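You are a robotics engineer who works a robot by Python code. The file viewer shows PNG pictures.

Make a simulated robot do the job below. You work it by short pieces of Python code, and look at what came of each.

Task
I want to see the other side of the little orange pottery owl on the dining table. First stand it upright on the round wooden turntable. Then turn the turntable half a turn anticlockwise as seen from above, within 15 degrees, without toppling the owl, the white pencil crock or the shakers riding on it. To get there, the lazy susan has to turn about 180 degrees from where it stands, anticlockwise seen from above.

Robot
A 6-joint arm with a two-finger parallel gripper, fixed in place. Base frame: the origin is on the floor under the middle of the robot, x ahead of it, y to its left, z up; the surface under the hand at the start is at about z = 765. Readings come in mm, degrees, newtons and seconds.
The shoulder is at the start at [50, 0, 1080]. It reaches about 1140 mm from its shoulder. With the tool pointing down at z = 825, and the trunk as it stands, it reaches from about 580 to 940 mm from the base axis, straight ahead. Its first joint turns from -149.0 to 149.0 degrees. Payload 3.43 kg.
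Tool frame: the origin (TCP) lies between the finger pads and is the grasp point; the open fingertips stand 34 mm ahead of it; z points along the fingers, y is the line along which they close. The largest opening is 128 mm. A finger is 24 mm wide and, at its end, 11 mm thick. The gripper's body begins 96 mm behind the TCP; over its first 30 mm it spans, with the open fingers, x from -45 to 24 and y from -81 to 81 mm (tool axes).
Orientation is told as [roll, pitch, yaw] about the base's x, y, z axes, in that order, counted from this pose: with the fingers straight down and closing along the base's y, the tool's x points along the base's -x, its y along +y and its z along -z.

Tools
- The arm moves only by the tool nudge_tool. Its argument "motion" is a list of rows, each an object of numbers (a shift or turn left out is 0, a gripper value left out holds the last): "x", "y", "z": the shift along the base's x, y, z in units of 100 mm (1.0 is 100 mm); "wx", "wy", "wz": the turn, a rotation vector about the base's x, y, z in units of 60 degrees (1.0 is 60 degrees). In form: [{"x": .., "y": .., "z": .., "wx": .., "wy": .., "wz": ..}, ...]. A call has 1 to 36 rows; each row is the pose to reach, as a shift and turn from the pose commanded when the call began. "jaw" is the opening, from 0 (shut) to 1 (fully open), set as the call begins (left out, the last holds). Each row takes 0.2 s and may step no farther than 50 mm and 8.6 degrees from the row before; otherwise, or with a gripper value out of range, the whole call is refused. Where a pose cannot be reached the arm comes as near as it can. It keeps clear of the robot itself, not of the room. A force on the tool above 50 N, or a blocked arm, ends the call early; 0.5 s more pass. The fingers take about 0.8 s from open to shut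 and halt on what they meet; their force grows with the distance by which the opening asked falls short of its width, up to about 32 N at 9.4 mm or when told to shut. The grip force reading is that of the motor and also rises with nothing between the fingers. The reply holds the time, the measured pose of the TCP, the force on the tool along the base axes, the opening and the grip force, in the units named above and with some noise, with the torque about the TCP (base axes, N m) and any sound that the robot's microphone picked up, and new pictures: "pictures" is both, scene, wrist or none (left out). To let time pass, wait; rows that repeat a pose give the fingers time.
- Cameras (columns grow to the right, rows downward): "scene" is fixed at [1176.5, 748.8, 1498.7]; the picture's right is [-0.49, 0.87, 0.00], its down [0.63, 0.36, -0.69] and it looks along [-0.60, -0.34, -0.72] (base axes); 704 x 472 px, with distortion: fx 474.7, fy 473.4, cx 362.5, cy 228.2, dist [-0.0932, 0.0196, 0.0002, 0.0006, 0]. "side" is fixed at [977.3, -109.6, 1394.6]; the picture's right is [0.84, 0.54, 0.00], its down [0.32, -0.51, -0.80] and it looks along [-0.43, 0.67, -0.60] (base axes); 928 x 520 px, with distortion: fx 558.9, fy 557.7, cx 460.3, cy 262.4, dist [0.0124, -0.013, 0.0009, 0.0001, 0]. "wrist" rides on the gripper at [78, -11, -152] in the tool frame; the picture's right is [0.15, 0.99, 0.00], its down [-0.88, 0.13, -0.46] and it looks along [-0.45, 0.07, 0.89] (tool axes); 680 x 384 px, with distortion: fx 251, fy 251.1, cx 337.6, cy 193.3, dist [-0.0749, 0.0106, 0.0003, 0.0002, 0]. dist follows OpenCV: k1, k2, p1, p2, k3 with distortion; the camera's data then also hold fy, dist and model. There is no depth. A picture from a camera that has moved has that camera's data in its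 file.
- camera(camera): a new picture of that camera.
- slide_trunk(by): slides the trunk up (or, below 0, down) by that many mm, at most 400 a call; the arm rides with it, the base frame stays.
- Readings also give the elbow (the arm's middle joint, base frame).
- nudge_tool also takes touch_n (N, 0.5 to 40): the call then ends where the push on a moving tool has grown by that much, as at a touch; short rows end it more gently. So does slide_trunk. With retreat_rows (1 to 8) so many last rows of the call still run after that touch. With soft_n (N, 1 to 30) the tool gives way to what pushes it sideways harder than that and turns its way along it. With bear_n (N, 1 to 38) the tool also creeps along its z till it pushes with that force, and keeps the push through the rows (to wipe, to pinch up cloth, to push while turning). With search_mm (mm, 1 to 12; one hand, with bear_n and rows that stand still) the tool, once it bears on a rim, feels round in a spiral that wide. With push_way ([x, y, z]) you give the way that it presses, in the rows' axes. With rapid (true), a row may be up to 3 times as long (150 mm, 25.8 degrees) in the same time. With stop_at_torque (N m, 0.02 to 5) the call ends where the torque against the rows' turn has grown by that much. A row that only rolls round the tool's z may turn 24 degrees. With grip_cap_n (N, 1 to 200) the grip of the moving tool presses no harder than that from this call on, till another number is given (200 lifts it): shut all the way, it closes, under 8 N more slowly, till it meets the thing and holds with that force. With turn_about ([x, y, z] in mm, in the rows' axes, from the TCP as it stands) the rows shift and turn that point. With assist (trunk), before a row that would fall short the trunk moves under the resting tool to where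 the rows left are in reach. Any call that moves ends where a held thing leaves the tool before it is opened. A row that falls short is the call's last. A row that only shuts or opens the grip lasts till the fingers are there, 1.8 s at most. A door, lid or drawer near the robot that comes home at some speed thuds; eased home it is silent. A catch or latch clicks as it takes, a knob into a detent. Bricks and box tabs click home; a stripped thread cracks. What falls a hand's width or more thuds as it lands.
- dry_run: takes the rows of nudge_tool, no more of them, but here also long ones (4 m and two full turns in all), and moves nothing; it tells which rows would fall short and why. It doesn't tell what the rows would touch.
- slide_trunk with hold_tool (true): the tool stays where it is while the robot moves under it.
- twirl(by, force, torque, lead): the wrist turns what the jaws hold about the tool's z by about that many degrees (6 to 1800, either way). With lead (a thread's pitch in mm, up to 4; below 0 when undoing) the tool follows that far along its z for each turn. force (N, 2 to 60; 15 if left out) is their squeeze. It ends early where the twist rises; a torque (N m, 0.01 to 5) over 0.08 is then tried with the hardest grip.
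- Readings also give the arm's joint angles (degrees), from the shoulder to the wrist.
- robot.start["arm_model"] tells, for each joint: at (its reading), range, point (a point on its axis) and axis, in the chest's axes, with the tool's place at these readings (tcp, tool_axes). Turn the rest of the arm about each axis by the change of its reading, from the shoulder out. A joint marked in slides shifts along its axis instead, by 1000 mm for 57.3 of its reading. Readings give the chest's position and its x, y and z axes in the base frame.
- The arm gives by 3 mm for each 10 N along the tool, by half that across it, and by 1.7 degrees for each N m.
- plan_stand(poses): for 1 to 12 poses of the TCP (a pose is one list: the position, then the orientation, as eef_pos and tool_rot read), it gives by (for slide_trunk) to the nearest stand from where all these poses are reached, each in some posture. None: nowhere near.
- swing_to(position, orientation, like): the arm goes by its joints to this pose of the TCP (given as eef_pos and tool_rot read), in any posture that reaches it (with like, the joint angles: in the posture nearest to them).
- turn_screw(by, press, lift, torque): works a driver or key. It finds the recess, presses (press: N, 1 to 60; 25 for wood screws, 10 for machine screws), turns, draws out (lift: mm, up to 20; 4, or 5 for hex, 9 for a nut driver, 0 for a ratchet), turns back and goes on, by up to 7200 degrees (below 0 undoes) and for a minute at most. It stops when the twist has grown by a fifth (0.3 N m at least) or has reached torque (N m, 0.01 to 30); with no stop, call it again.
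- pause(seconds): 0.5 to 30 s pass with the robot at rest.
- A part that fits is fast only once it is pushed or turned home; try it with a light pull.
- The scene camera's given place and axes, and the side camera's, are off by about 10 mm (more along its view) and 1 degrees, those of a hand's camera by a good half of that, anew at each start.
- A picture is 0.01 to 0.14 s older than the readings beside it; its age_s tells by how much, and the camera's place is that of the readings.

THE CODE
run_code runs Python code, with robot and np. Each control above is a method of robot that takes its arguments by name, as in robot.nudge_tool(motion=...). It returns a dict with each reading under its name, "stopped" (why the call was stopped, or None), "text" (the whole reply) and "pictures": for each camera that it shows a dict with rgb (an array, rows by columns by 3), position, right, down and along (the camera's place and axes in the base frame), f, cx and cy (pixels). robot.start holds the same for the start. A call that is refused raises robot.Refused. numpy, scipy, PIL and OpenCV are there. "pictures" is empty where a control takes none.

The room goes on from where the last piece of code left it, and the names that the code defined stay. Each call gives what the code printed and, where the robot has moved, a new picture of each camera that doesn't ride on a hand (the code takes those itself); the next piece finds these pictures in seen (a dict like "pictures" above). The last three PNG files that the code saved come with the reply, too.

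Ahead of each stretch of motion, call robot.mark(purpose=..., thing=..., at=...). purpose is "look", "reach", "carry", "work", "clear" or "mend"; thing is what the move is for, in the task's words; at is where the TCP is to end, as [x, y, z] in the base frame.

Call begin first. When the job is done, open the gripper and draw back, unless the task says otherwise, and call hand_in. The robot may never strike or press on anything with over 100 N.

Request:
begin()

```text
The code runs in /workdir/runs/start0.
clock: 0.0
eef_pos: [364.1, 580.1, 1120.0]
tool_rot: [0.0, 0.1, 0.0]
contact_force: [0.1, -0.4, -0.7]
moment: [0.03, 0.0, -0.01]
grip_width: 128.2
finger_force: 0.0
joint angles: [-61.6, 113.4, 0.0, 11.4, 0.0, -113.4, 61.6]
elbow: [318.6, 501.0, 1326.2]
trunk travel left (down, up): [-555.0, 155.0]
chest position: [0.7, -0.0, 1079.1]
chest axes: [[1.0, -0.0002, 0.0001], [0.0002, 1.0, -0.0001], [-0.0001, 0.0001, 1.0]]
at 0 s; pictures: scene, side
```

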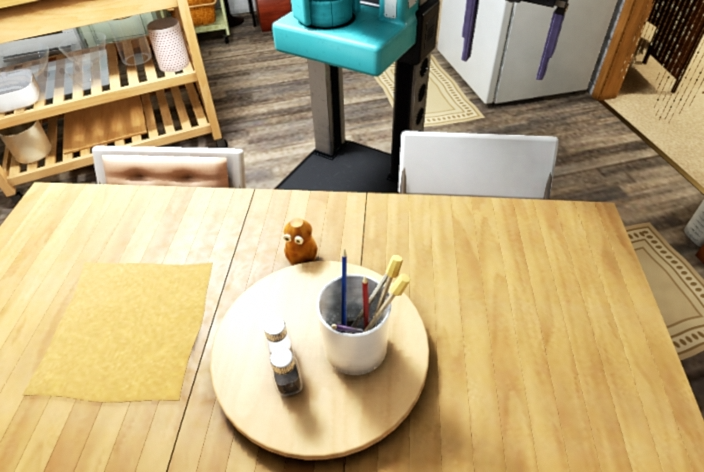

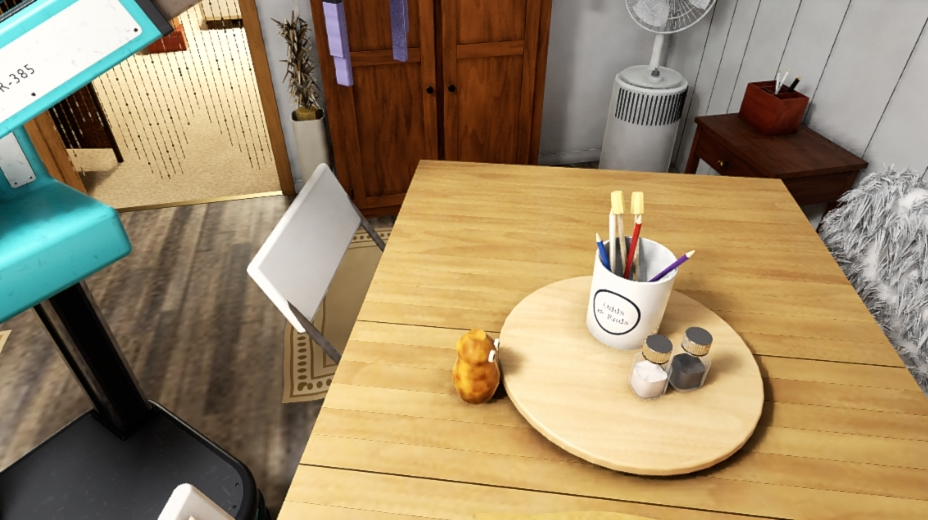

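```python
import cv2, json
from PIL import Image
s=robot.start
print(s.keys())
for k,v in s.items():
    if k not in('pictures','text'): print(k,v)
for k,p in s['pictures'].items():
    print(k,{a:b for a,b in p.items() if a!='rgb'})
def crop(p,box,sc,name):
    im=Image.fromarray(np.asarray(p['rgb']).astype(np.uint8)).crop(box)
    im=im.resize((im.width*sc,im.height*sc),Image.BICUBIC); im.save(name)
P0=s['pictures']
crop(P0['scene'],(190,200,450,472),4,'a.png')
crop(P0['side'],(430,170,790,490),3,'b.png')
w=robot.camera(camera='wrist')
pw=w['pictures']['wrist']
print({a:b for a,b in pw.items() if a!='rgb'})
crop(pw,(0,0,680,384),2,'c.png')
```

```text
dict_keys(['stopped', 'text', 'clock', 'eef_pos', 'tool_rot', 'contact_force', 'moment', 'grip_width', 'finger_force', 'joint angles', 'elbow', 'trunk travel left (down, up)', 'chest position', 'chest axes', 'pictures', 'arm_model'])
stopped None
clock 0.0
eef_pos [364.1, 580.1, 1120.0]
tool_rot [0.0, 0.1, 0.0]
contact_force [0.1, -0.4, -0.7]
moment [0.03, 0.0, -0.01]
grip_width 128.2
finger_force 0.0
joint angles [-61.6, 113.4, 0.0, 11.4, 0.0, -113.4, 61.6]
elbow [318.6, 501.0, 1326.2]
trunk travel left (down, up) [-555.0, 155.0]
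chest position [0.7, -0.0, 1079.1]
chest axes [[1.0, -0.0002, 0.0001], [0.0002, 1.0, -0.0001], [-0.0001, 0.0001, 1.0]]
arm_model {'at': [-61.62, 113.44, 0.0, 11.4, 0.0, -113.44, 61.63], 'range': [[-147.0, 147.0], [38.0, 138.0], [0.0, 0.0], [0.0, 22.0], [-164.0, 164.0], [-115.0, 115.0], [-172.0, 172.0]], 'point': [[50.1, -0.1, -129.9], [50.2, -0.1, 0.1], [224.6, 322.8, 159.2], [320.1, 499.6, 246.3], [320.1, 499.6, 246.3], [363.8, 580.3, 286.1], [363.8, 580.3, 221.1]], 'axis': [[-0.0001, 0.0001, -1.0], [0.8798, -0.4753, -0.0002], [0.0, 0.0, 0.0], [0.4362, 0.8072, 0.3977], [0.4362, 0.8072, 0.3977], [0.8798, -0.4754, -0.0001], [-0.0001, 0.0, -1.0]], 'slides': [False, False, False, True, False, False, False], 'tcp': [363.7, 580.3, 40.1], 'tool_axes': [[-1.0, 0.0002, 0.0001], [0.0002, 1.0, 0.0], [-0.0001, 0.0, -1.0]]}
scene {'position': array([1176.5,  748.8, 1498.7]), 'right': array([-0.4932,  0.8699,  0.    ]), 'down': array([ 0.6302,  0.3573, -0.6894]), 'along': array([-0.5997, -0.34  , -0.7244]), 'f': 474.7, 'cx': 362.5, 'cy': 228.2, 'fy': 473.4, 'dist': array([-0.0932,  0.0196,  0.0002,  0.0006,  0.    ]), 'model': 'radial', 'age_s': 0.11}
wrist {'position': array([ 286.1,  569.4, 1273.1]), 'right': array([-1.455e-01,  9.894e-01,  8.000e-04]), 'down': array([0.8815, 0.1293, 0.4542]), 'along': array([ 0.4492,  0.0667, -0.8909]), 'f': 251.0, 'cx': 337.6, 'cy': 193.3, 'fy': 251.1, 'dist': array([-0.0749,  0.0106,  0.0003,  0.0002,  0.    ]), 'model': 'radial', 'age_s': 0.111}
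side {'position': array([ 977.3, -109.6, 1394.6]), 'right': array([0.8444, 0.5356, 0.    ]), 'down': array([ 0.323 , -0.5092, -0.7978]), 'along': array([-0.4273,  0.6737, -0.603 ]), 'f': 558.9, 'cx': 460.3, 'cy': 262.4, 'fy': 557.7, 'dist': array([ 0.0124, -0.013 ,  0.0009,  0.0001,  0.    ]), 'model': 'radial', 'age_s': 0.096}
{'position': array([ 286.1,  569.4, 1273.1]), 'right': array([-1.455e-01,  9.894e-01,  8.000e-04]), 'down': array([0.8815, 0.1293, 0.4542]), 'along': array([ 0.4492,  0.0667, -0.8909]), 'f': 251.0, 'cx': 337.6, 'cy': 193.3, 'fy': 251.1, 'dist': array([-0.0749,  0.0106,  0.0003,  0.0002,  0.    ]), 'model': 'radial', 'age_s': 0.111}
at 0 s; pictures: a.png, b.png, c.png
```

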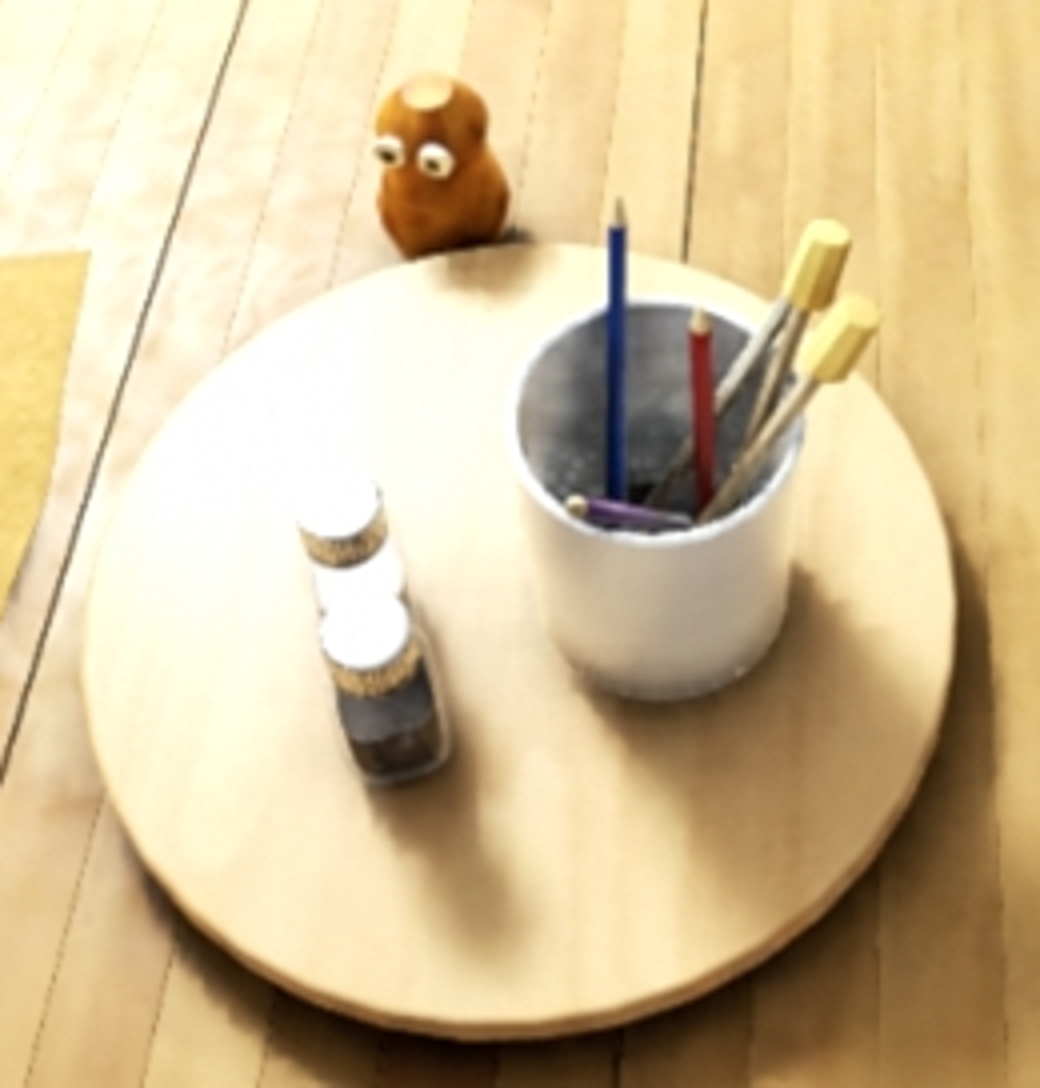

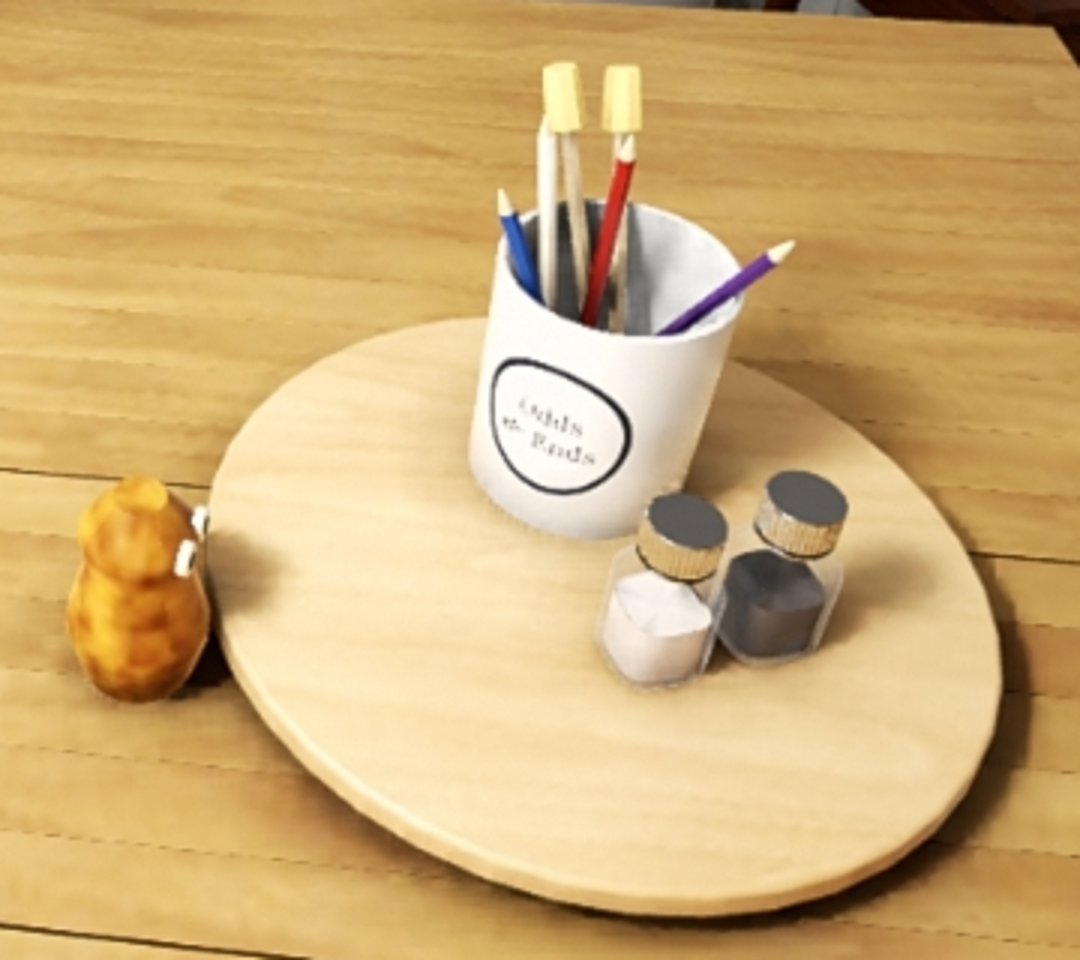

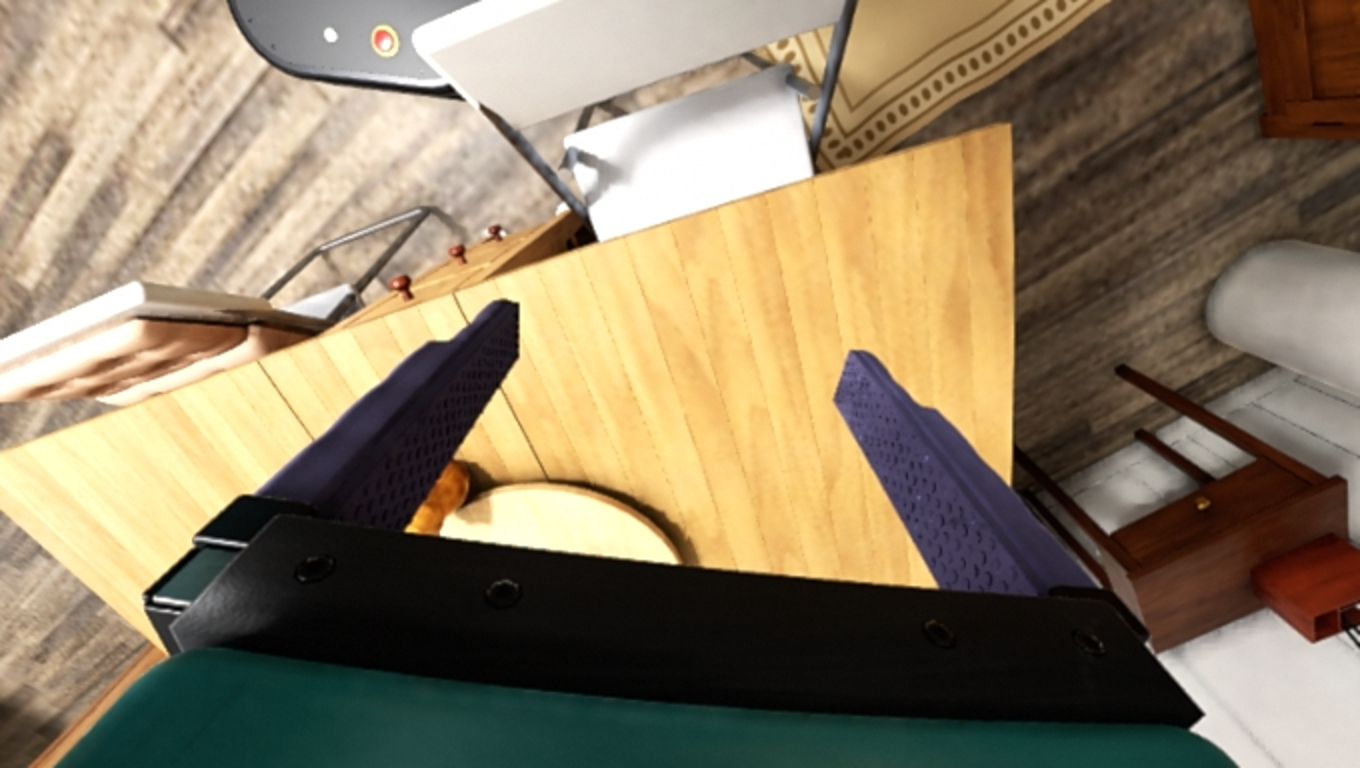

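```python
from scipy.optimize import least_squares
from scipy.spatial.transform import Rotation as Rot
def Kd(p): return np.array([[p['f'],0,p['cx']],[0,p.get('fy',p['f']),p['cy']],[0,0,1.]]),np.array(p['dist'],float)
def Rm(p):
    R=np.array([p['right'],p['down'],p['along']],float)
    u,_,vt=np.linalg.svd(R); return u@vt
def ray(p,uv):
    K,d=Kd(p)
    n=cv2.undistortPointsIter(np.array(uv,float).reshape(-1,1,2),K,d,None,None,(3,50,1e-9)).reshape(-1,2)
    v=np.c_[n,np.ones(len(n))]@Rm(p)
    v/=np.linalg.norm(v,axis=1)[:,None]
    return v if np.ndim(uv)>1 else v[0]
def proj(p,X):
    K,d=Kd(p); X=np.array(X,float)
    c=(X.reshape(-1,3)-p['position'])@Rm(p).T
    uv=cv2.projectPoints(c,np.zeros(3),np.zeros(3),K,d)[0].reshape(-1,2)
    return uv if X.ndim>1 else uv[0]
def onz(p,uv,z):
    v=ray(p,uv); o=np.array(p['position'])
    return o+v*((z-o[2])/v[...,2])[...,None]
def tri(*a):
    A=np.zeros((3,3));b=np.zeros(3);L=[]
    for p,uv in a:
        v=ray(p,uv);M=np.eye(3)-np.outer(v,v);A+=M;b+=M@p['position'];L.append((M,p['position']))
    X=np.linalg.solve(A,b)
    return X.round(1),[round(float(np.linalg.norm(M@(X-o))),1) for M,o in L]
sc,sd=P0['scene'],P0['side']
A=lambda x,y:(190+(x+.5)/4-.5,200+(y+.5)/4-.5)
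B=lambda x,y:(430+(x+.5)/3-.5,170+(y+.5)/3-.5)
C=lambda x,y:((x+.5)/2-.5,(y+.5)/2-.5)
pairs={'owltop':(A(428,93),B(141,494)),'eyeR':(A(388,151),B(187,558)),'eyeL':(A(435,161),B(202,522)),'salt':(A(340,508),B(687,519)),'pepper':(A(365,635),B(807,498)),'blue':(A(620,198),B(501,188)),'red':(A(701,310),B(631,135)),'purple':(A(572,503),B(795,241)),'br1':(A(828,233),B(561,66)),'br2':(A(858,308),B(623,69)),'tablecorner':((615,203),(420,159.5))}
for k,(a,b) in pairs.items(): print(k,tri((sc,a),(sd,b)))
print('corner',tri((sc,(615,203)),(sd,(420,159.5)),(pw,C(1011,123))))
rimA=[A(*q) for q in [(540,243),(400,262),(300,305),(200,378),(130,470),(90,590),(84,680),(110,790),(180,895),(270,970),(380,1015),(480,1025),(600,1012),(720,968),(830,888),(910,780),(950,660),(950,550),(915,450),(850,365),(760,293),(660,256)]]
rimB=[B(*q) for q in [(480,317),(400,328),(320,360),(250,415),(212,490),(212,560),(245,645),(320,740),(420,820),(540,875),(680,900),(800,885),(900,835),(970,760),(1000,670),(985,590),(930,500),(850,425),(740,362)]]
def fitc(X):
    f=least_squares(lambda q:np.hypot(X[:,0]-q[0],X[:,1]-q[1])-q[2],[X[:,0].mean(),X[:,1].mean(),150]);return f.x.round(1),f.fun.std().round(2)
for z in (780,790,800,810):
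    print(z,fitc(onz(sc,rimA,z)),fitc(onz(sd,rimB,z)))
```

```text
owltop (array([712.3, 346.8, 878.8]), [1.1, 1.1])
eyeR (array([739.1, 340.5, 860.5]), [2.0, 2.0])
eyeL (array([733.8, 362.9, 860.7]), [2.1, 2.1])
salt (array([916.5, 448.8, 889.2]), [3.3, 3.3])
pepper (array([955.2, 488. , 890. ]), [3.9, 3.9])
blue (array([799.7, 504.7, 982. ]), [1.5, 1.5])
red (array([837.7, 559.3, 993.5]), [1.8, 1.8])
purple (array([914.2, 552.8, 970.6]), [4.5, 4.5])
br1 (array([ 794.5,  584.4, 1003.5]), [1.7, 1.7])
br2 (array([816.7, 606.3, 999.2]), [3.0, 3.0])
tablecorner (array([241.4, 868.1, 785.1]), [2.2, 2.2])
corner (array([229.5, 872.3, 777.6]), [2.8, 8.0, 6.1])
780 (array([855. , 481.9, 185.4]), np.float64(0.97)) (array([872.1, 518.5, 189.3]), np.float64(2.12))
790 (array([859.5, 485.6, 182.9]), np.float64(0.95)) (array([873.8, 508.3, 186.3]), np.float64(2.09))
800 (array([863.9, 489.3, 180.3]), np.float64(0.94)) (array([875.5, 498. , 183.2]), np.float64(2.06))
810 (array([868.4, 493.1, 177.7]), np.float64(0.92)) (array([877.2, 487.8, 180.1]), np.float64(2.02))
at 0 s; pictures: none, as the robot has not moved
```

```python
def avg(cam,n=6):
    L=[robot.camera(camera=cam)['pictures'][cam] for i in range(n)]
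    p=dict(L[-1]); p['rgb']=np.mean([l['rgb'].astype(float) for l in L],0).round().astype(np.uint8); return p
sc,sd,pw=avg('scene'),avg('side'),avg('wrist')
from PIL import ImageDraw
def tiles(items,name,h=20,k=8,cols=4):
    W=2*h*k; rows=(len(items)+cols-1)//cols
    out=Image.new('RGB',(W*cols,W*rows))
    for i,(p,(u,v)) in enumerate(items):
        u,v=int(round(u)),int(round(v))
        im=Image.fromarray(p['rgb']).crop((u-h,v-h,u+h,v+h)).resize((W,W),Image.BICUBIC)
        d=ImageDraw.Draw(im)
        for t in range(u-h,u+h):
            if t%5==0:
                x=(t-u+h+.5)*k; d.line([(x,0),(x,6)],fill='red')
                if t%10==0: d.text((x-8,8),str(t),fill='red')
        for t in range(v-h,v+h):
            if t%5==0:
                y=(t-v+h+.5)*k; d.line([(0,y),(6,y)],fill='red')
                if t%10==0: d.text((8,y-5),str(t),fill='red')
        for a in range(u-h,u+h):
            for b in range(v-h,v+h):
                if a%10==0 and b%10==0:
                    x=(a-u+h+.5)*k;y=(b-v+h+.5)*k; d.ellipse([x-1,y-1,x+1,y+1],fill='lime')
        d.rectangle([0,0,W-1,W-1],outline='white')
        out.paste(im,((i%cols)*W,(i//cols)*W))
    out.save(name)
T=np.array(s['eef_pos'])
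for sy in(-1,1):
    X=T+[0,sy*69.6,-34]; print(proj(sc,X),proj(sd,X),proj(pw,X))
tiles([(sc,(466,55)),(sc,(541,72)),(sd,(345,78)),(sd,(400,55)),(pw,(252,162)),(pw,(427,187)),(sc,(615,203)),(sd,(420,160)),(pw,(505,62)),(sc,(366,193)),(sd,(357,320)),(pw,(227,146))],'a.png')
tiles([(sc,(254,189)),(sd,(299,464)),(pw,(129,180)),(sc,(33,183)),(sd,(781,179)),(sc,(402,131)),(sd,(250,268)),(pw,(208,20))],'b.png')
tiles([(sc,(299,240)),(sd,(477,366))],'c.png',h=45,k=8,cols=2)
```

```text
[466.71571647  60.30237984] [340.34483728  89.94809811] [250.00199027 163.37098906]
[540.69463838  79.74625748] [395.53732223  65.59442549] [419.32012014 186.28704696]
at 0 s; pictures: a.png, b.png, c.png
```

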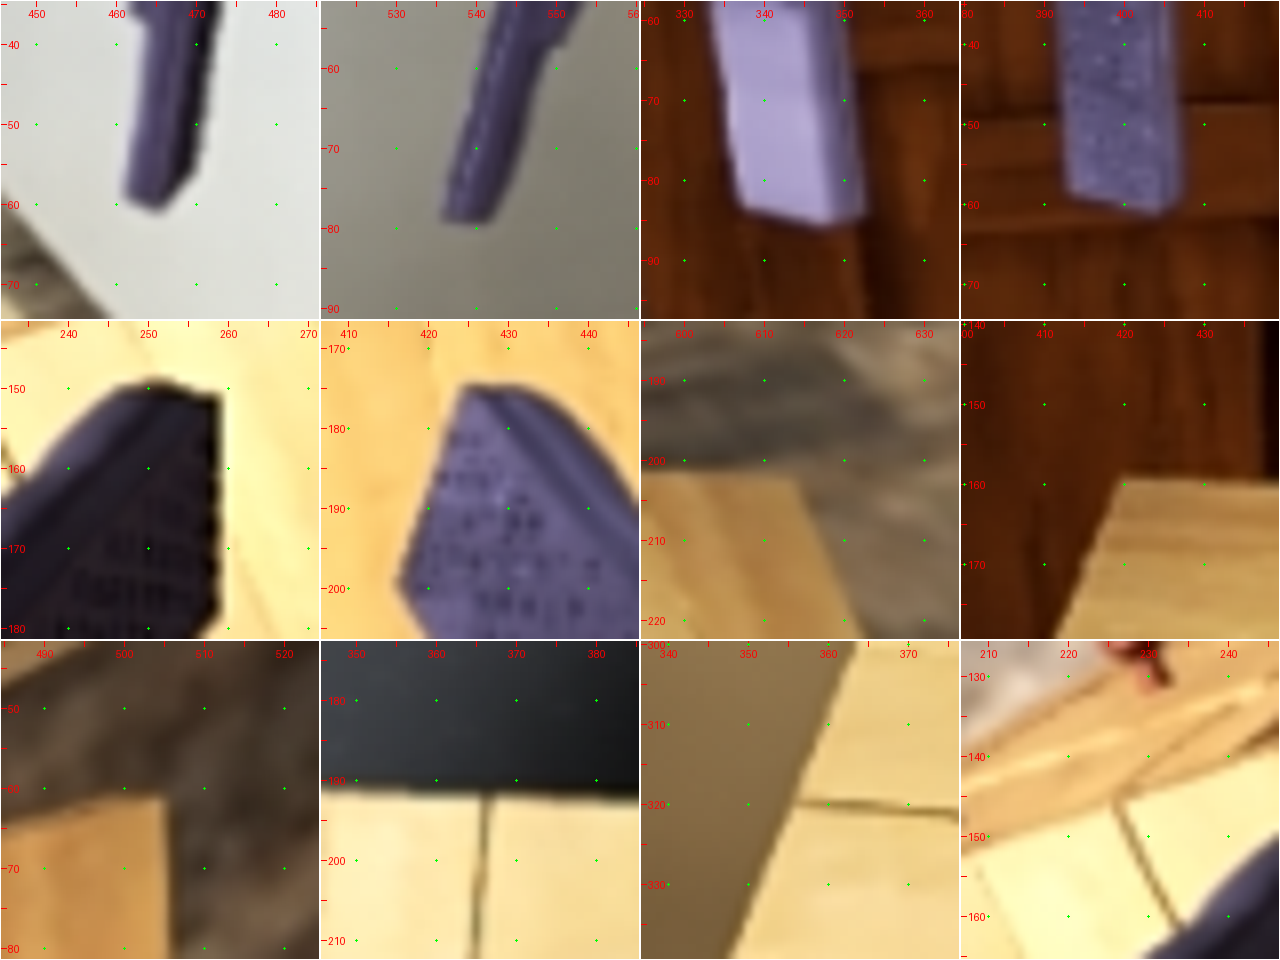

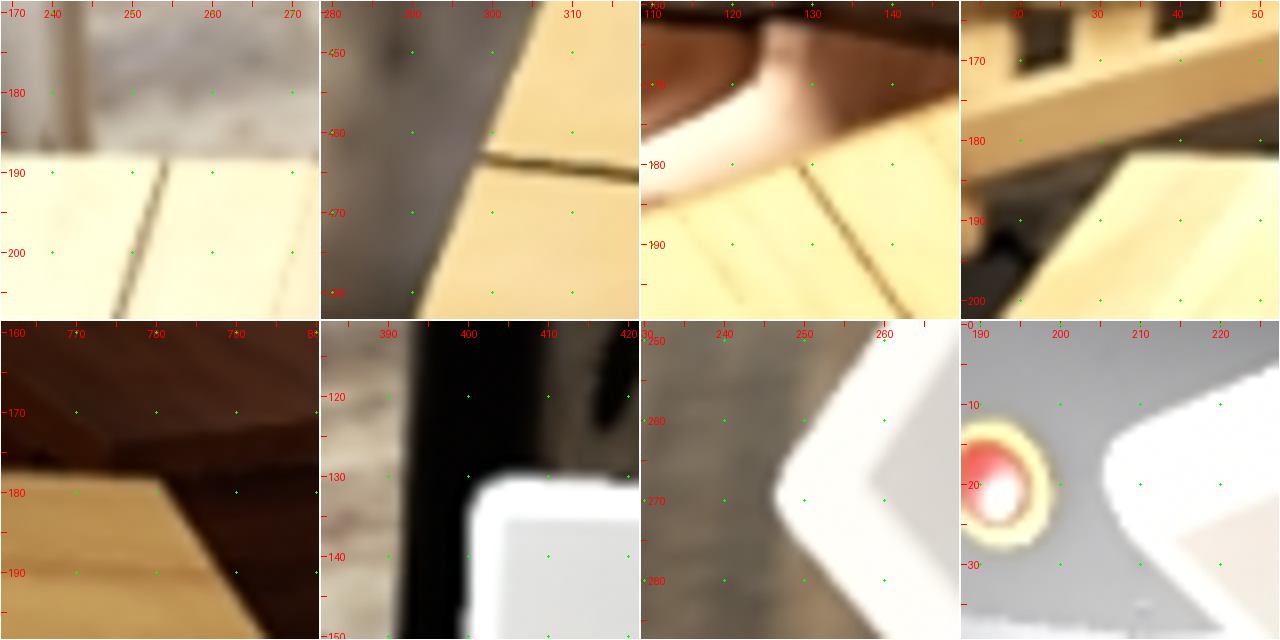

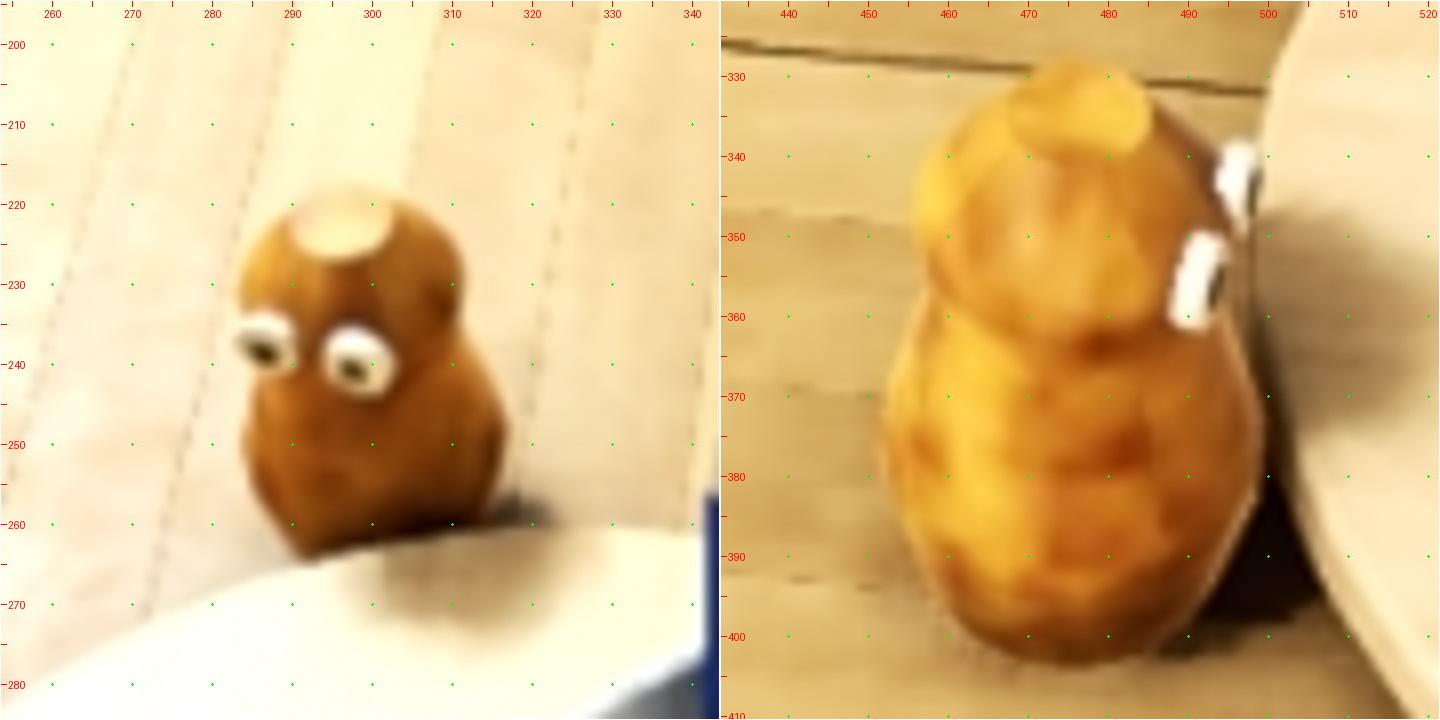

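```python
def corr(p,q):
    p=dict(p);R=Rm(p)
    p['position']=np.array(p['position'])+np.array(q[:3])@R
    R2=Rot.from_rotvec(np.radians(q[3:6])).as_matrix().T@R
    p['right'],p['down'],p['along']=R2; return p
R0=np.diag([-1.,1,-1])
def toolR(rpy): return Rot.from_euler('xyz',rpy,degrees=True).as_matrix()@R0
def tp(r,v): return np.array(r['eef_pos'])+toolR(r['tool_rot'])@np.array(v,float)
views={'sc':(sc,0),'sd':(sd,1),'w0':(pw,2)}
known=[('sc',(463.3,60),tp(s,[-12,-69,34])),('sc',(538.5,79.5),tp(s,[-12,69,34])),('sd',(342.7,84.6),tp(s,[0,-75,34])),('sd',(398.5,60.2),tp(s,[0,64.1,34])),('w0',(259,165),tp(s,[0,-64.1,34])),('w0',(420,187.6),tp(s,[0,64.1,34]))]
pts={k:{'sc':a,'sd':b} for k,(a,b) in pairs.items() if k not in('tablecorner','br1','br2')}
pts['owltop']={'sc':(296.4,222.4),'sd':(476.5,333.8)}
pts['eyeR']={'sc':(286.3,238.3),'sd':(493.5,356)}
pts['eyeL']={'sc':(297.6,240.6),'sd':(498.3,344.3)}
pts['t_c']={'sc':(613.8,202.3),'sd':(419.6,159.1),'w0':(505.3,60.8)}
pts['t_s1']={'sc':(366.4,191.8),'sd':(355.6,319.8),'w0':(225.8,145.8)}
pts['t_s2']={'sc':(254.2,188.2),'sd':(298.4,463),'w0':(128.2,179.8)}
def BA(zt_sig=3,extra=None):
    names=list(pts)
    X0=[tri(*[(views[v][0],uv) for v,uv in pts[n].items()])[0] for n in names]
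    x0=np.r_[np.zeros(18),765,872,492,800,180,np.ravel(X0)]
    def res(x):
        q=x[:18].reshape(3,6);zt=x[18];c=x[19:23];X=x[23:].reshape(-1,3)
        V={k:corr(p,q[i]) for k,(p,i) in views.items()}
        r=[(q/np.array([[7,7,12,.7,.7,.7]]*2+[[4,4,6,.45,.45,.45]])).ravel(),[(zt-765)/zt_sig]]
        for v,uv,Y in known: r.append((proj(V[v],Y)-uv)/.8)
        for n,Y in zip(names,X):
            for v,uv in pts[n].items(): r.append((proj(V[v],Y)-uv)/.6)
            if n.startswith('t_'): r.append([(Y[2]-zt)/.5])
        for v,rim in rims.items():
            Y=onz(V[v],rim,c[2]); r.append((np.hypot(Y[:,0]-c[0],Y[:,1]-c[1])-c[3])/2.5)
        if extra: r.append(extra(x))
        return np.concatenate(r)
    f=least_squares(res,x0,x_scale='jac');x=f.x
    sg=np.sqrt(np.diag(np.linalg.inv(f.jac.T@f.jac)))
    print('rms',f.fun.std().round(2),'max',abs(f.fun).max().round(2));print(x[:18].reshape(3,6).round(2));print('table, disc',x[18:23].round(1),sg[18:23].round(1))
    D=dict(zip(names,x[23:].reshape(-1,3)))
    for n,e in zip(names,sg[23:].reshape(-1,3)): print(n,D[n].round(1),e.round(1))
    return x[:18].reshape(3,6),x[18],x[19:23],D
rims={'sc':rimA,'sd':rimB}
Q,zt,disc,D=BA()
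SC,SD=corr(sc,Q[0]),corr(sd,Q[1])
for k in('br1','br2'): print(k,tri((SC,pairs[k][0]),(SD,pairs[k][1])))
def overlay(p,box,k,curves,name):
    im=Image.fromarray(p['rgb']).crop(box);im=im.resize((im.width*k,im.height*k),Image.BICUBIC);d=ImageDraw.Draw(im)
    for cv in curves:
        uv=(proj(p,np.array(cv).reshape(-1,3))-box[:2]+.5)*k-.5
        if len(uv)==1: x,y=uv[0]; d.ellipse([x-3,y-3,x+3,y+3],outline='lime')
        else: d.line([tuple(a) for a in uv],fill='blue')
    im.save(name)
def circ(x,y,z,r):
    t=np.linspace(0,2*np.pi,73);return np.c_[x+r*np.cos(t),y+r*np.sin(t),z+0*t]
o=D['owltop']
cv=[circ(*disc),circ(o[0],o[1],zt,22),circ(o[0],o[1],zt+40,32),circ(o[0],o[1],o[2]-20,25)]
overlay(SC,(190,200,450,472),4,cv,'a.png');overlay(SD,(430,170,790,490),4,cv,'b.png')
```

```text
rms 0.49 max 1.64
[[-2.38 -3.    2.07 -0.33  0.11  0.6 ]
 [-3.37 -0.23  9.85 -0.43 -0.4  -0.08]
 [-4.38 -2.5   5.92 -0.28  0.21 -0.25]]
table, disc [764.7 866.6 486.9 799.7 179.5] [2.  3.2 2.2 2.5 1.1]
owltop [706.1 342.2 873.2] [2.6 2.1 2. ]
eyeR [735.2 336.7 853.8] [2.7 2.2 2.1]
eyeL [730.  358.2 853.8] [2.6 2.1 2.1]
salt [910.4 443.4 882.7] [3.2 2.4 2.5]
pepper [949.1 482.5 883. ] [3.4 2.5 2.6]
blue [792.4 499.8 973.6] [2.6 2.  2. ]
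red [830.  554.4 984.2] [2.7 2.2 2.1]
purple [907.2 547.6 962. ] [3.  2.4 2.3]
t_c [224.  870.5 764.7] [2.5 2.3 2.1]
t_s1 [468.3 358.4 764.7] [2.1 1.8 2. ]
t_s2 [581.1 123.  764.7] [2.7 2.8 2.1]
br1 (array([786.3, 580.2, 993.4]), [0.3, 0.3])
br2 (array([808.5, 602.2, 988.7]), [0.6, 0.6])
at 0 s; pictures: a.png, b.png
```

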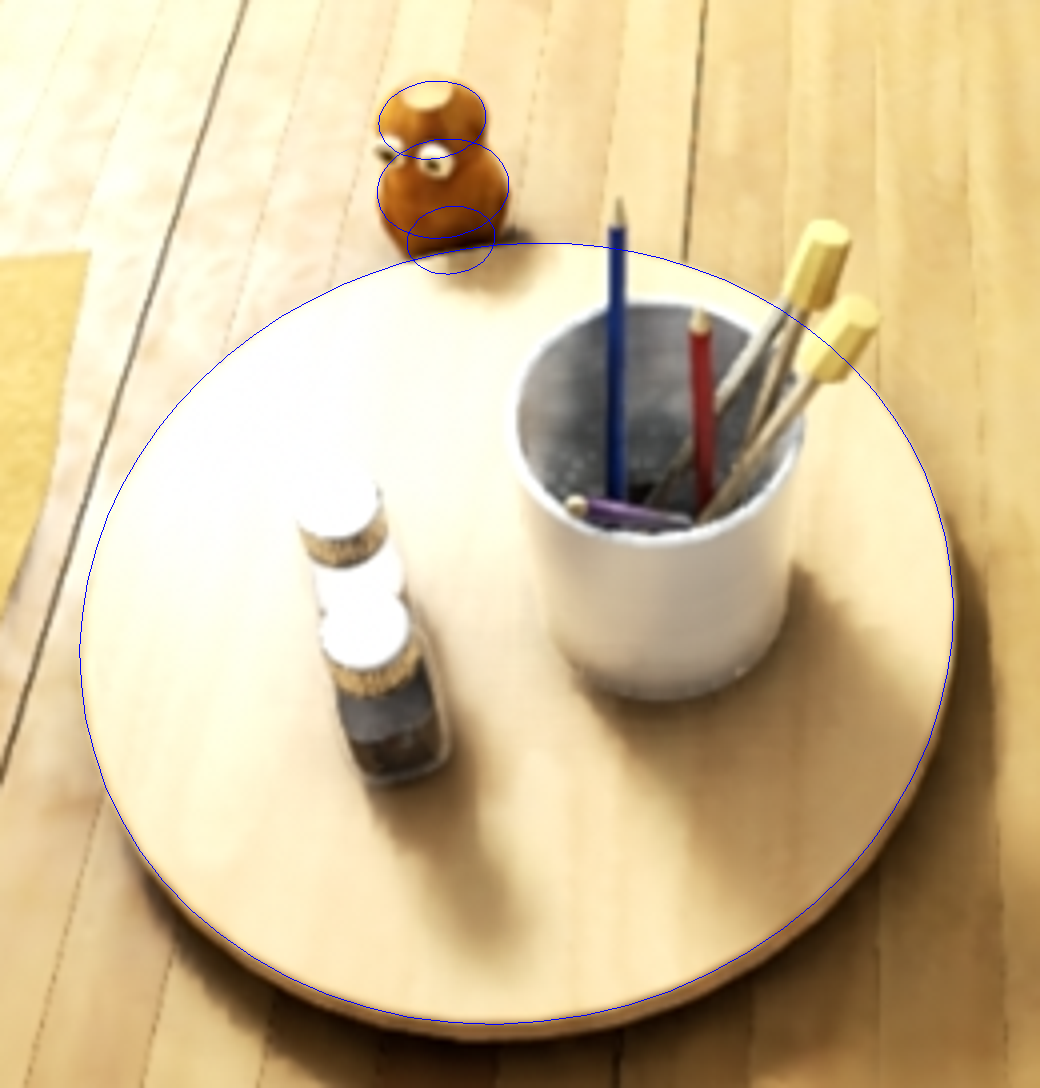

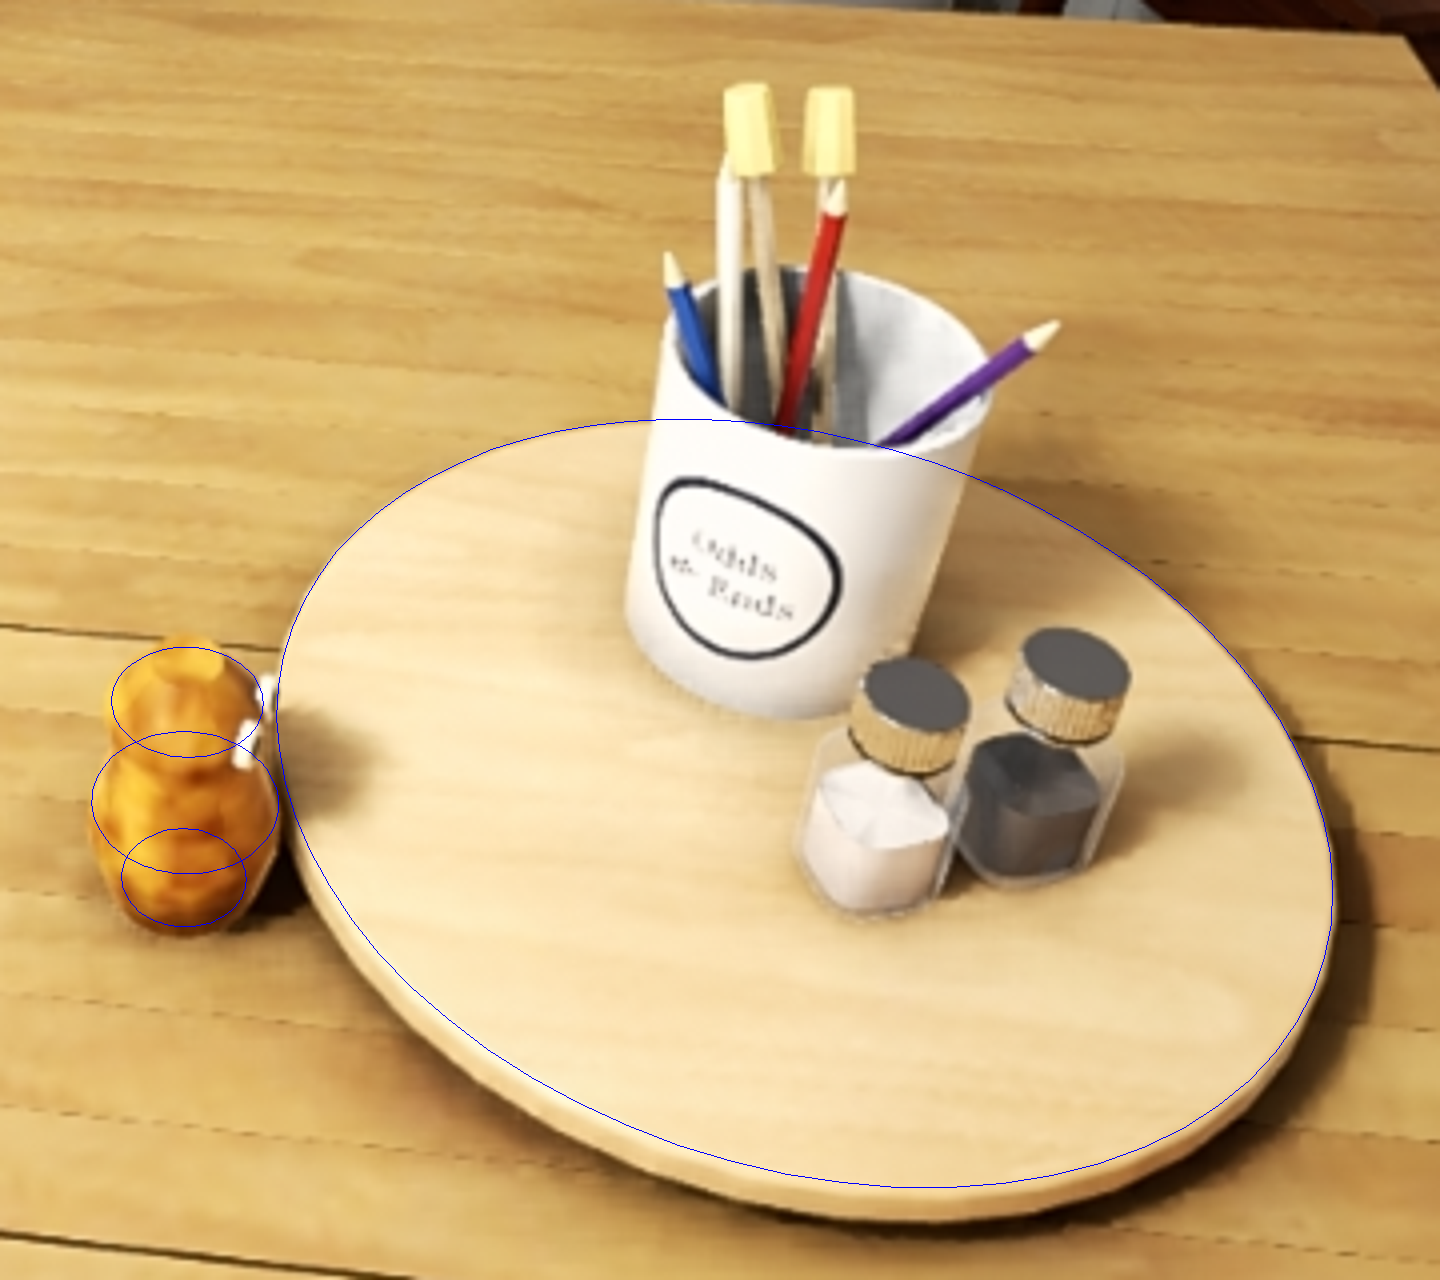

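```python
cur=dict(p=np.array(s['eef_pos'],float),R=Rot.from_euler('xyz',[0,0,0],degrees=True))
def E(tilt,yaw): return Rot.from_euler('xyz',[0,-tilt,yaw],degrees=True)
def zt_(R): return R.apply([0,0,-1.])
def rows(poses):
    out=[]
    for p,R in poses:
        d=(np.array(p)-cur['p'])/100; w=np.degrees((R*cur['R'].inv()).as_rotvec())/60
        out.append(dict(x=float(d[0]),y=float(d[1]),z=float(d[2]),wx=float(w[0]),wy=float(w[1]),wz=float(w[2])))
    return out
def go(poses,**kw):
    r=robot.nudge_tool(motion=rows(poses),**kw)
    if r['stopped']:
        cur['p']=np.array(r['eef_pos'],float);cur['R']=Rot.from_euler('xyz',r['tool_rot'],degrees=True)
    else: cur['p'],cur['R']=np.array(poses[-1][0],float),poses[-1][1]
    print(r['text']); return r
def ease(n):
    t=np.arange(1,n+1)/n; return t*t*(3-2*t)
from scipy.special import comb
def bez(ctrl,R1,n):
    Pn=np.array([cur['p']]+list(ctrl),float);m=len(Pn)-1
    t=np.linspace(0,1,400);X=sum(comb(m,i)*((1-t)**(m-i)*t**i)[:,None]*Pn[i] for i in range(m+1))
    L=np.r_[0,np.cumsum(np.linalg.norm(np.diff(X,axis=0),axis=1))];L/=L[-1]
    w=(R1*cur['R'].inv()).as_rotvec()
    return [(np.array([np.interp(e,L,X[:,k]) for k in range(3)]),Rot.from_rotvec(w*e)*cur['R']) for e in ease(n)]
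# crock
ca=[A(*q) for q in [(513,420),(530,365),(580,318),(660,299),(730,318),(803,430),(785,485),(735,528),(660,543),(580,522),(530,475)]]
cb=[B(*q) for q in [(497,255),(520,295),(570,323),(640,339),(700,331),(740,302),(735,255),(695,220),(640,203),(590,198)]]
f=least_squares(lambda c:np.concatenate([np.hypot(*(onz(p,u,c[2])[:,:2]-c[:2]).T)-c[3] for p,u in((SC,ca),(SD,cb))]),[840,550,930,55]);crock=f.x;print('crock',crock.round(1))
Cc=disc[:2]
pol=lambda X:(round(float(np.hypot(*(np.array(X[:2])-Cc))),1),round(float(np.degrees(np.arctan2(X[1]-Cc[1],X[0]-Cc[0]))%360),1))
print('crock',pol(crock),{k:pol(D[k]) for k in('salt','pepper','blue','red','purple')},pol([786,580]),pol([808,602]),'robot',pol([50,0]))
Rg=E(20,42); G=np.array([706.1,342.2,799])-15*zt_(Rg); print('G',G)
pre=G-105*zt_(Rg); PL=G+[113,51,38]
def sw(a,tilt,yaw,r=158,z=802):
    R=E(tilt,yaw); c=np.r_[Cc+r*np.array([np.cos(np.radians(a)),np.sin(np.radians(a))]),z]
    return c-R.apply(R0@[12,0,34]),R
for tilt in(25,30,35):
  for dy in(30,40,50):
    p,R=sw(121,tilt,31-dy);print(tilt,dy,np.linalg.norm(p-246*zt_(R)-[50,0,1079]).round())
r=robot.dry_run(motion=rows([(pre,Rg),(G,Rg),(PL+[0,0,25],Rg),(PL,Rg)]+[sw(121+180*t,30,31-40+80*t) for t in np.linspace(0,1,7)]));print(r['text'])
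```

```text
crock [840.3 542.4 924.6  53.6]
crock (61.4, 115.4) {'salt': (61.8, 315.1), 'pepper': (82.6, 356.9), 'blue': (75.3, 170.2), 'red': (76.8, 118.5), 'purple': (73.0, 56.2)} (123.1, 130.9) (129.1, 117.0) robot (950.8, 210.8)
G [702.2874425  338.76715781 813.09538931]
25 30 883.0
25 40 897.0
25 50 913.0
30 30 867.0
30 40 885.0
30 50 904.0
35 30 853.0
35 40 873.0
35 50 897.0
every row is in reach
at 0 s; pictures: scene, side
```

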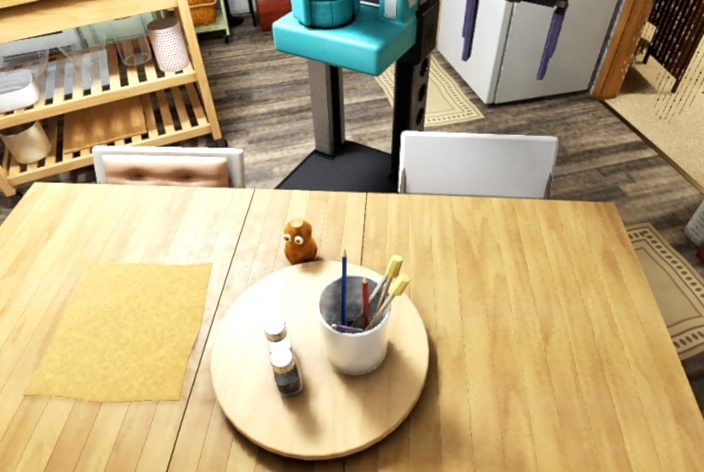

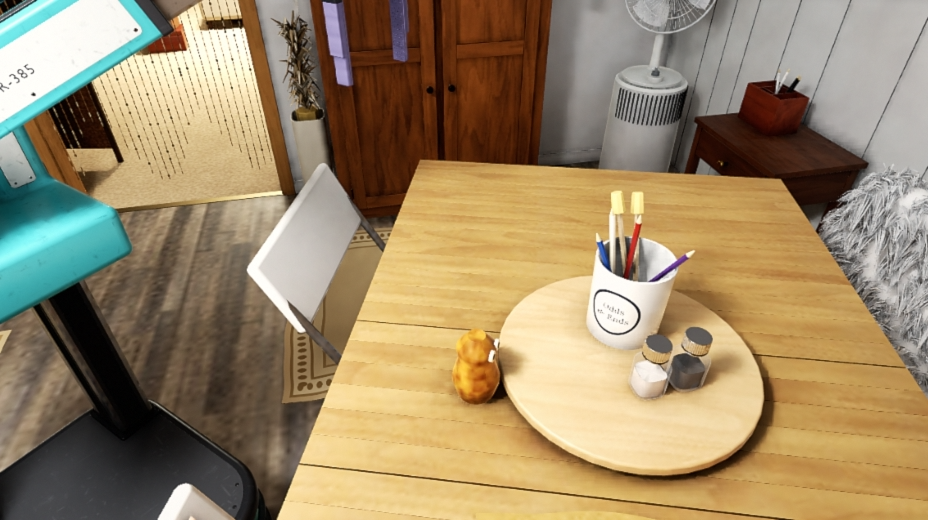

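```python
path=bez([pre-130*zt_(Rg),pre],Rg,18)
print(robot.dry_run(motion=rows(path))['text'])
robot.mark(purpose='reach',thing='orange pottery owl',at=G.round(1).tolist())
r1=go(path,jaw=0.8)
sc1,sd1,w1=avg('scene'),avg('side'),avg('wrist')
crop(w1,(0,0,680,384),2,'a.png')
hw=r1['grip_width']/2
W1=corr(w1,Q[2])
it=[(sc1,proj(SC,tp(r1,[-12,-hw-5,34]))),(sc1,proj(SC,tp(r1,[-12,hw+5,34]))),(sd1,proj(SD,tp(r1,[0,-hw-11,34]))),(sd1,proj(SD,tp(r1,[0,hw,34]))),(w1,proj(W1,D['owltop'])),(w1,proj(W1,D['salt'])),(w1,proj(W1,tp(r1,[0,-hw,34]))),(w1,proj(W1,tp(r1,[0,hw,34])))]
print([u.round(1) for _,u in it]);tiles(it,'b.png')
```

```text
would fall short: row 6, 7, 8, 9, 10, 11, 12, 13, 14, 15, 16, 17, 18 (row 6: the arm would meet the robot's body; short by 24.0 mm and 2.0 degrees; another posture of the arm reaches the last pose; with assist the robot looks for a place from which the rows are in reach)
clock: 1.6
eef_pos: [430.2, 509.7, 1098.3]
tool_rot: [1.2, -4.2, 8.8]
contact_force: [0.2, -0.6, 0.9]
moment: [-0.04, 0.0, 0.0]
grip_width: 101.7
finger_force: 0.0
joint angles: [-54.1, 113.0, 0.0, 8.8, -2.2, -109.2, 44.4]
elbow: [358.3, 428.4, 1305.0]
out of reach, approached as far as the arm can: row 6 (row 6: the arm would meet the robot's body; short by 25.0 mm and 2.0 degrees)
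joints allow a turn about the tool's z of: [120.0, 0.0]
trunk travel left (down, up): [-555.0, 155.0]
chest position: [0.5, 0.1, 1079.1]
chest axes: [[1.0, -0.0002, 0.0004], [0.0002, 1.0, -0.0002], [-0.0004, 0.0002, 1.0]]
[array([418.9,  82. ]), array([480.9,  92.3]), array([359.6, 122.7]), array([397.9,  94.2]), array([209.3, 227.5]), array([249. , 304.3]), array([275.8, 165.6]), array([404.1, 183.7])]
at 2 s; pictures: scene, side, a.png, b.png
```

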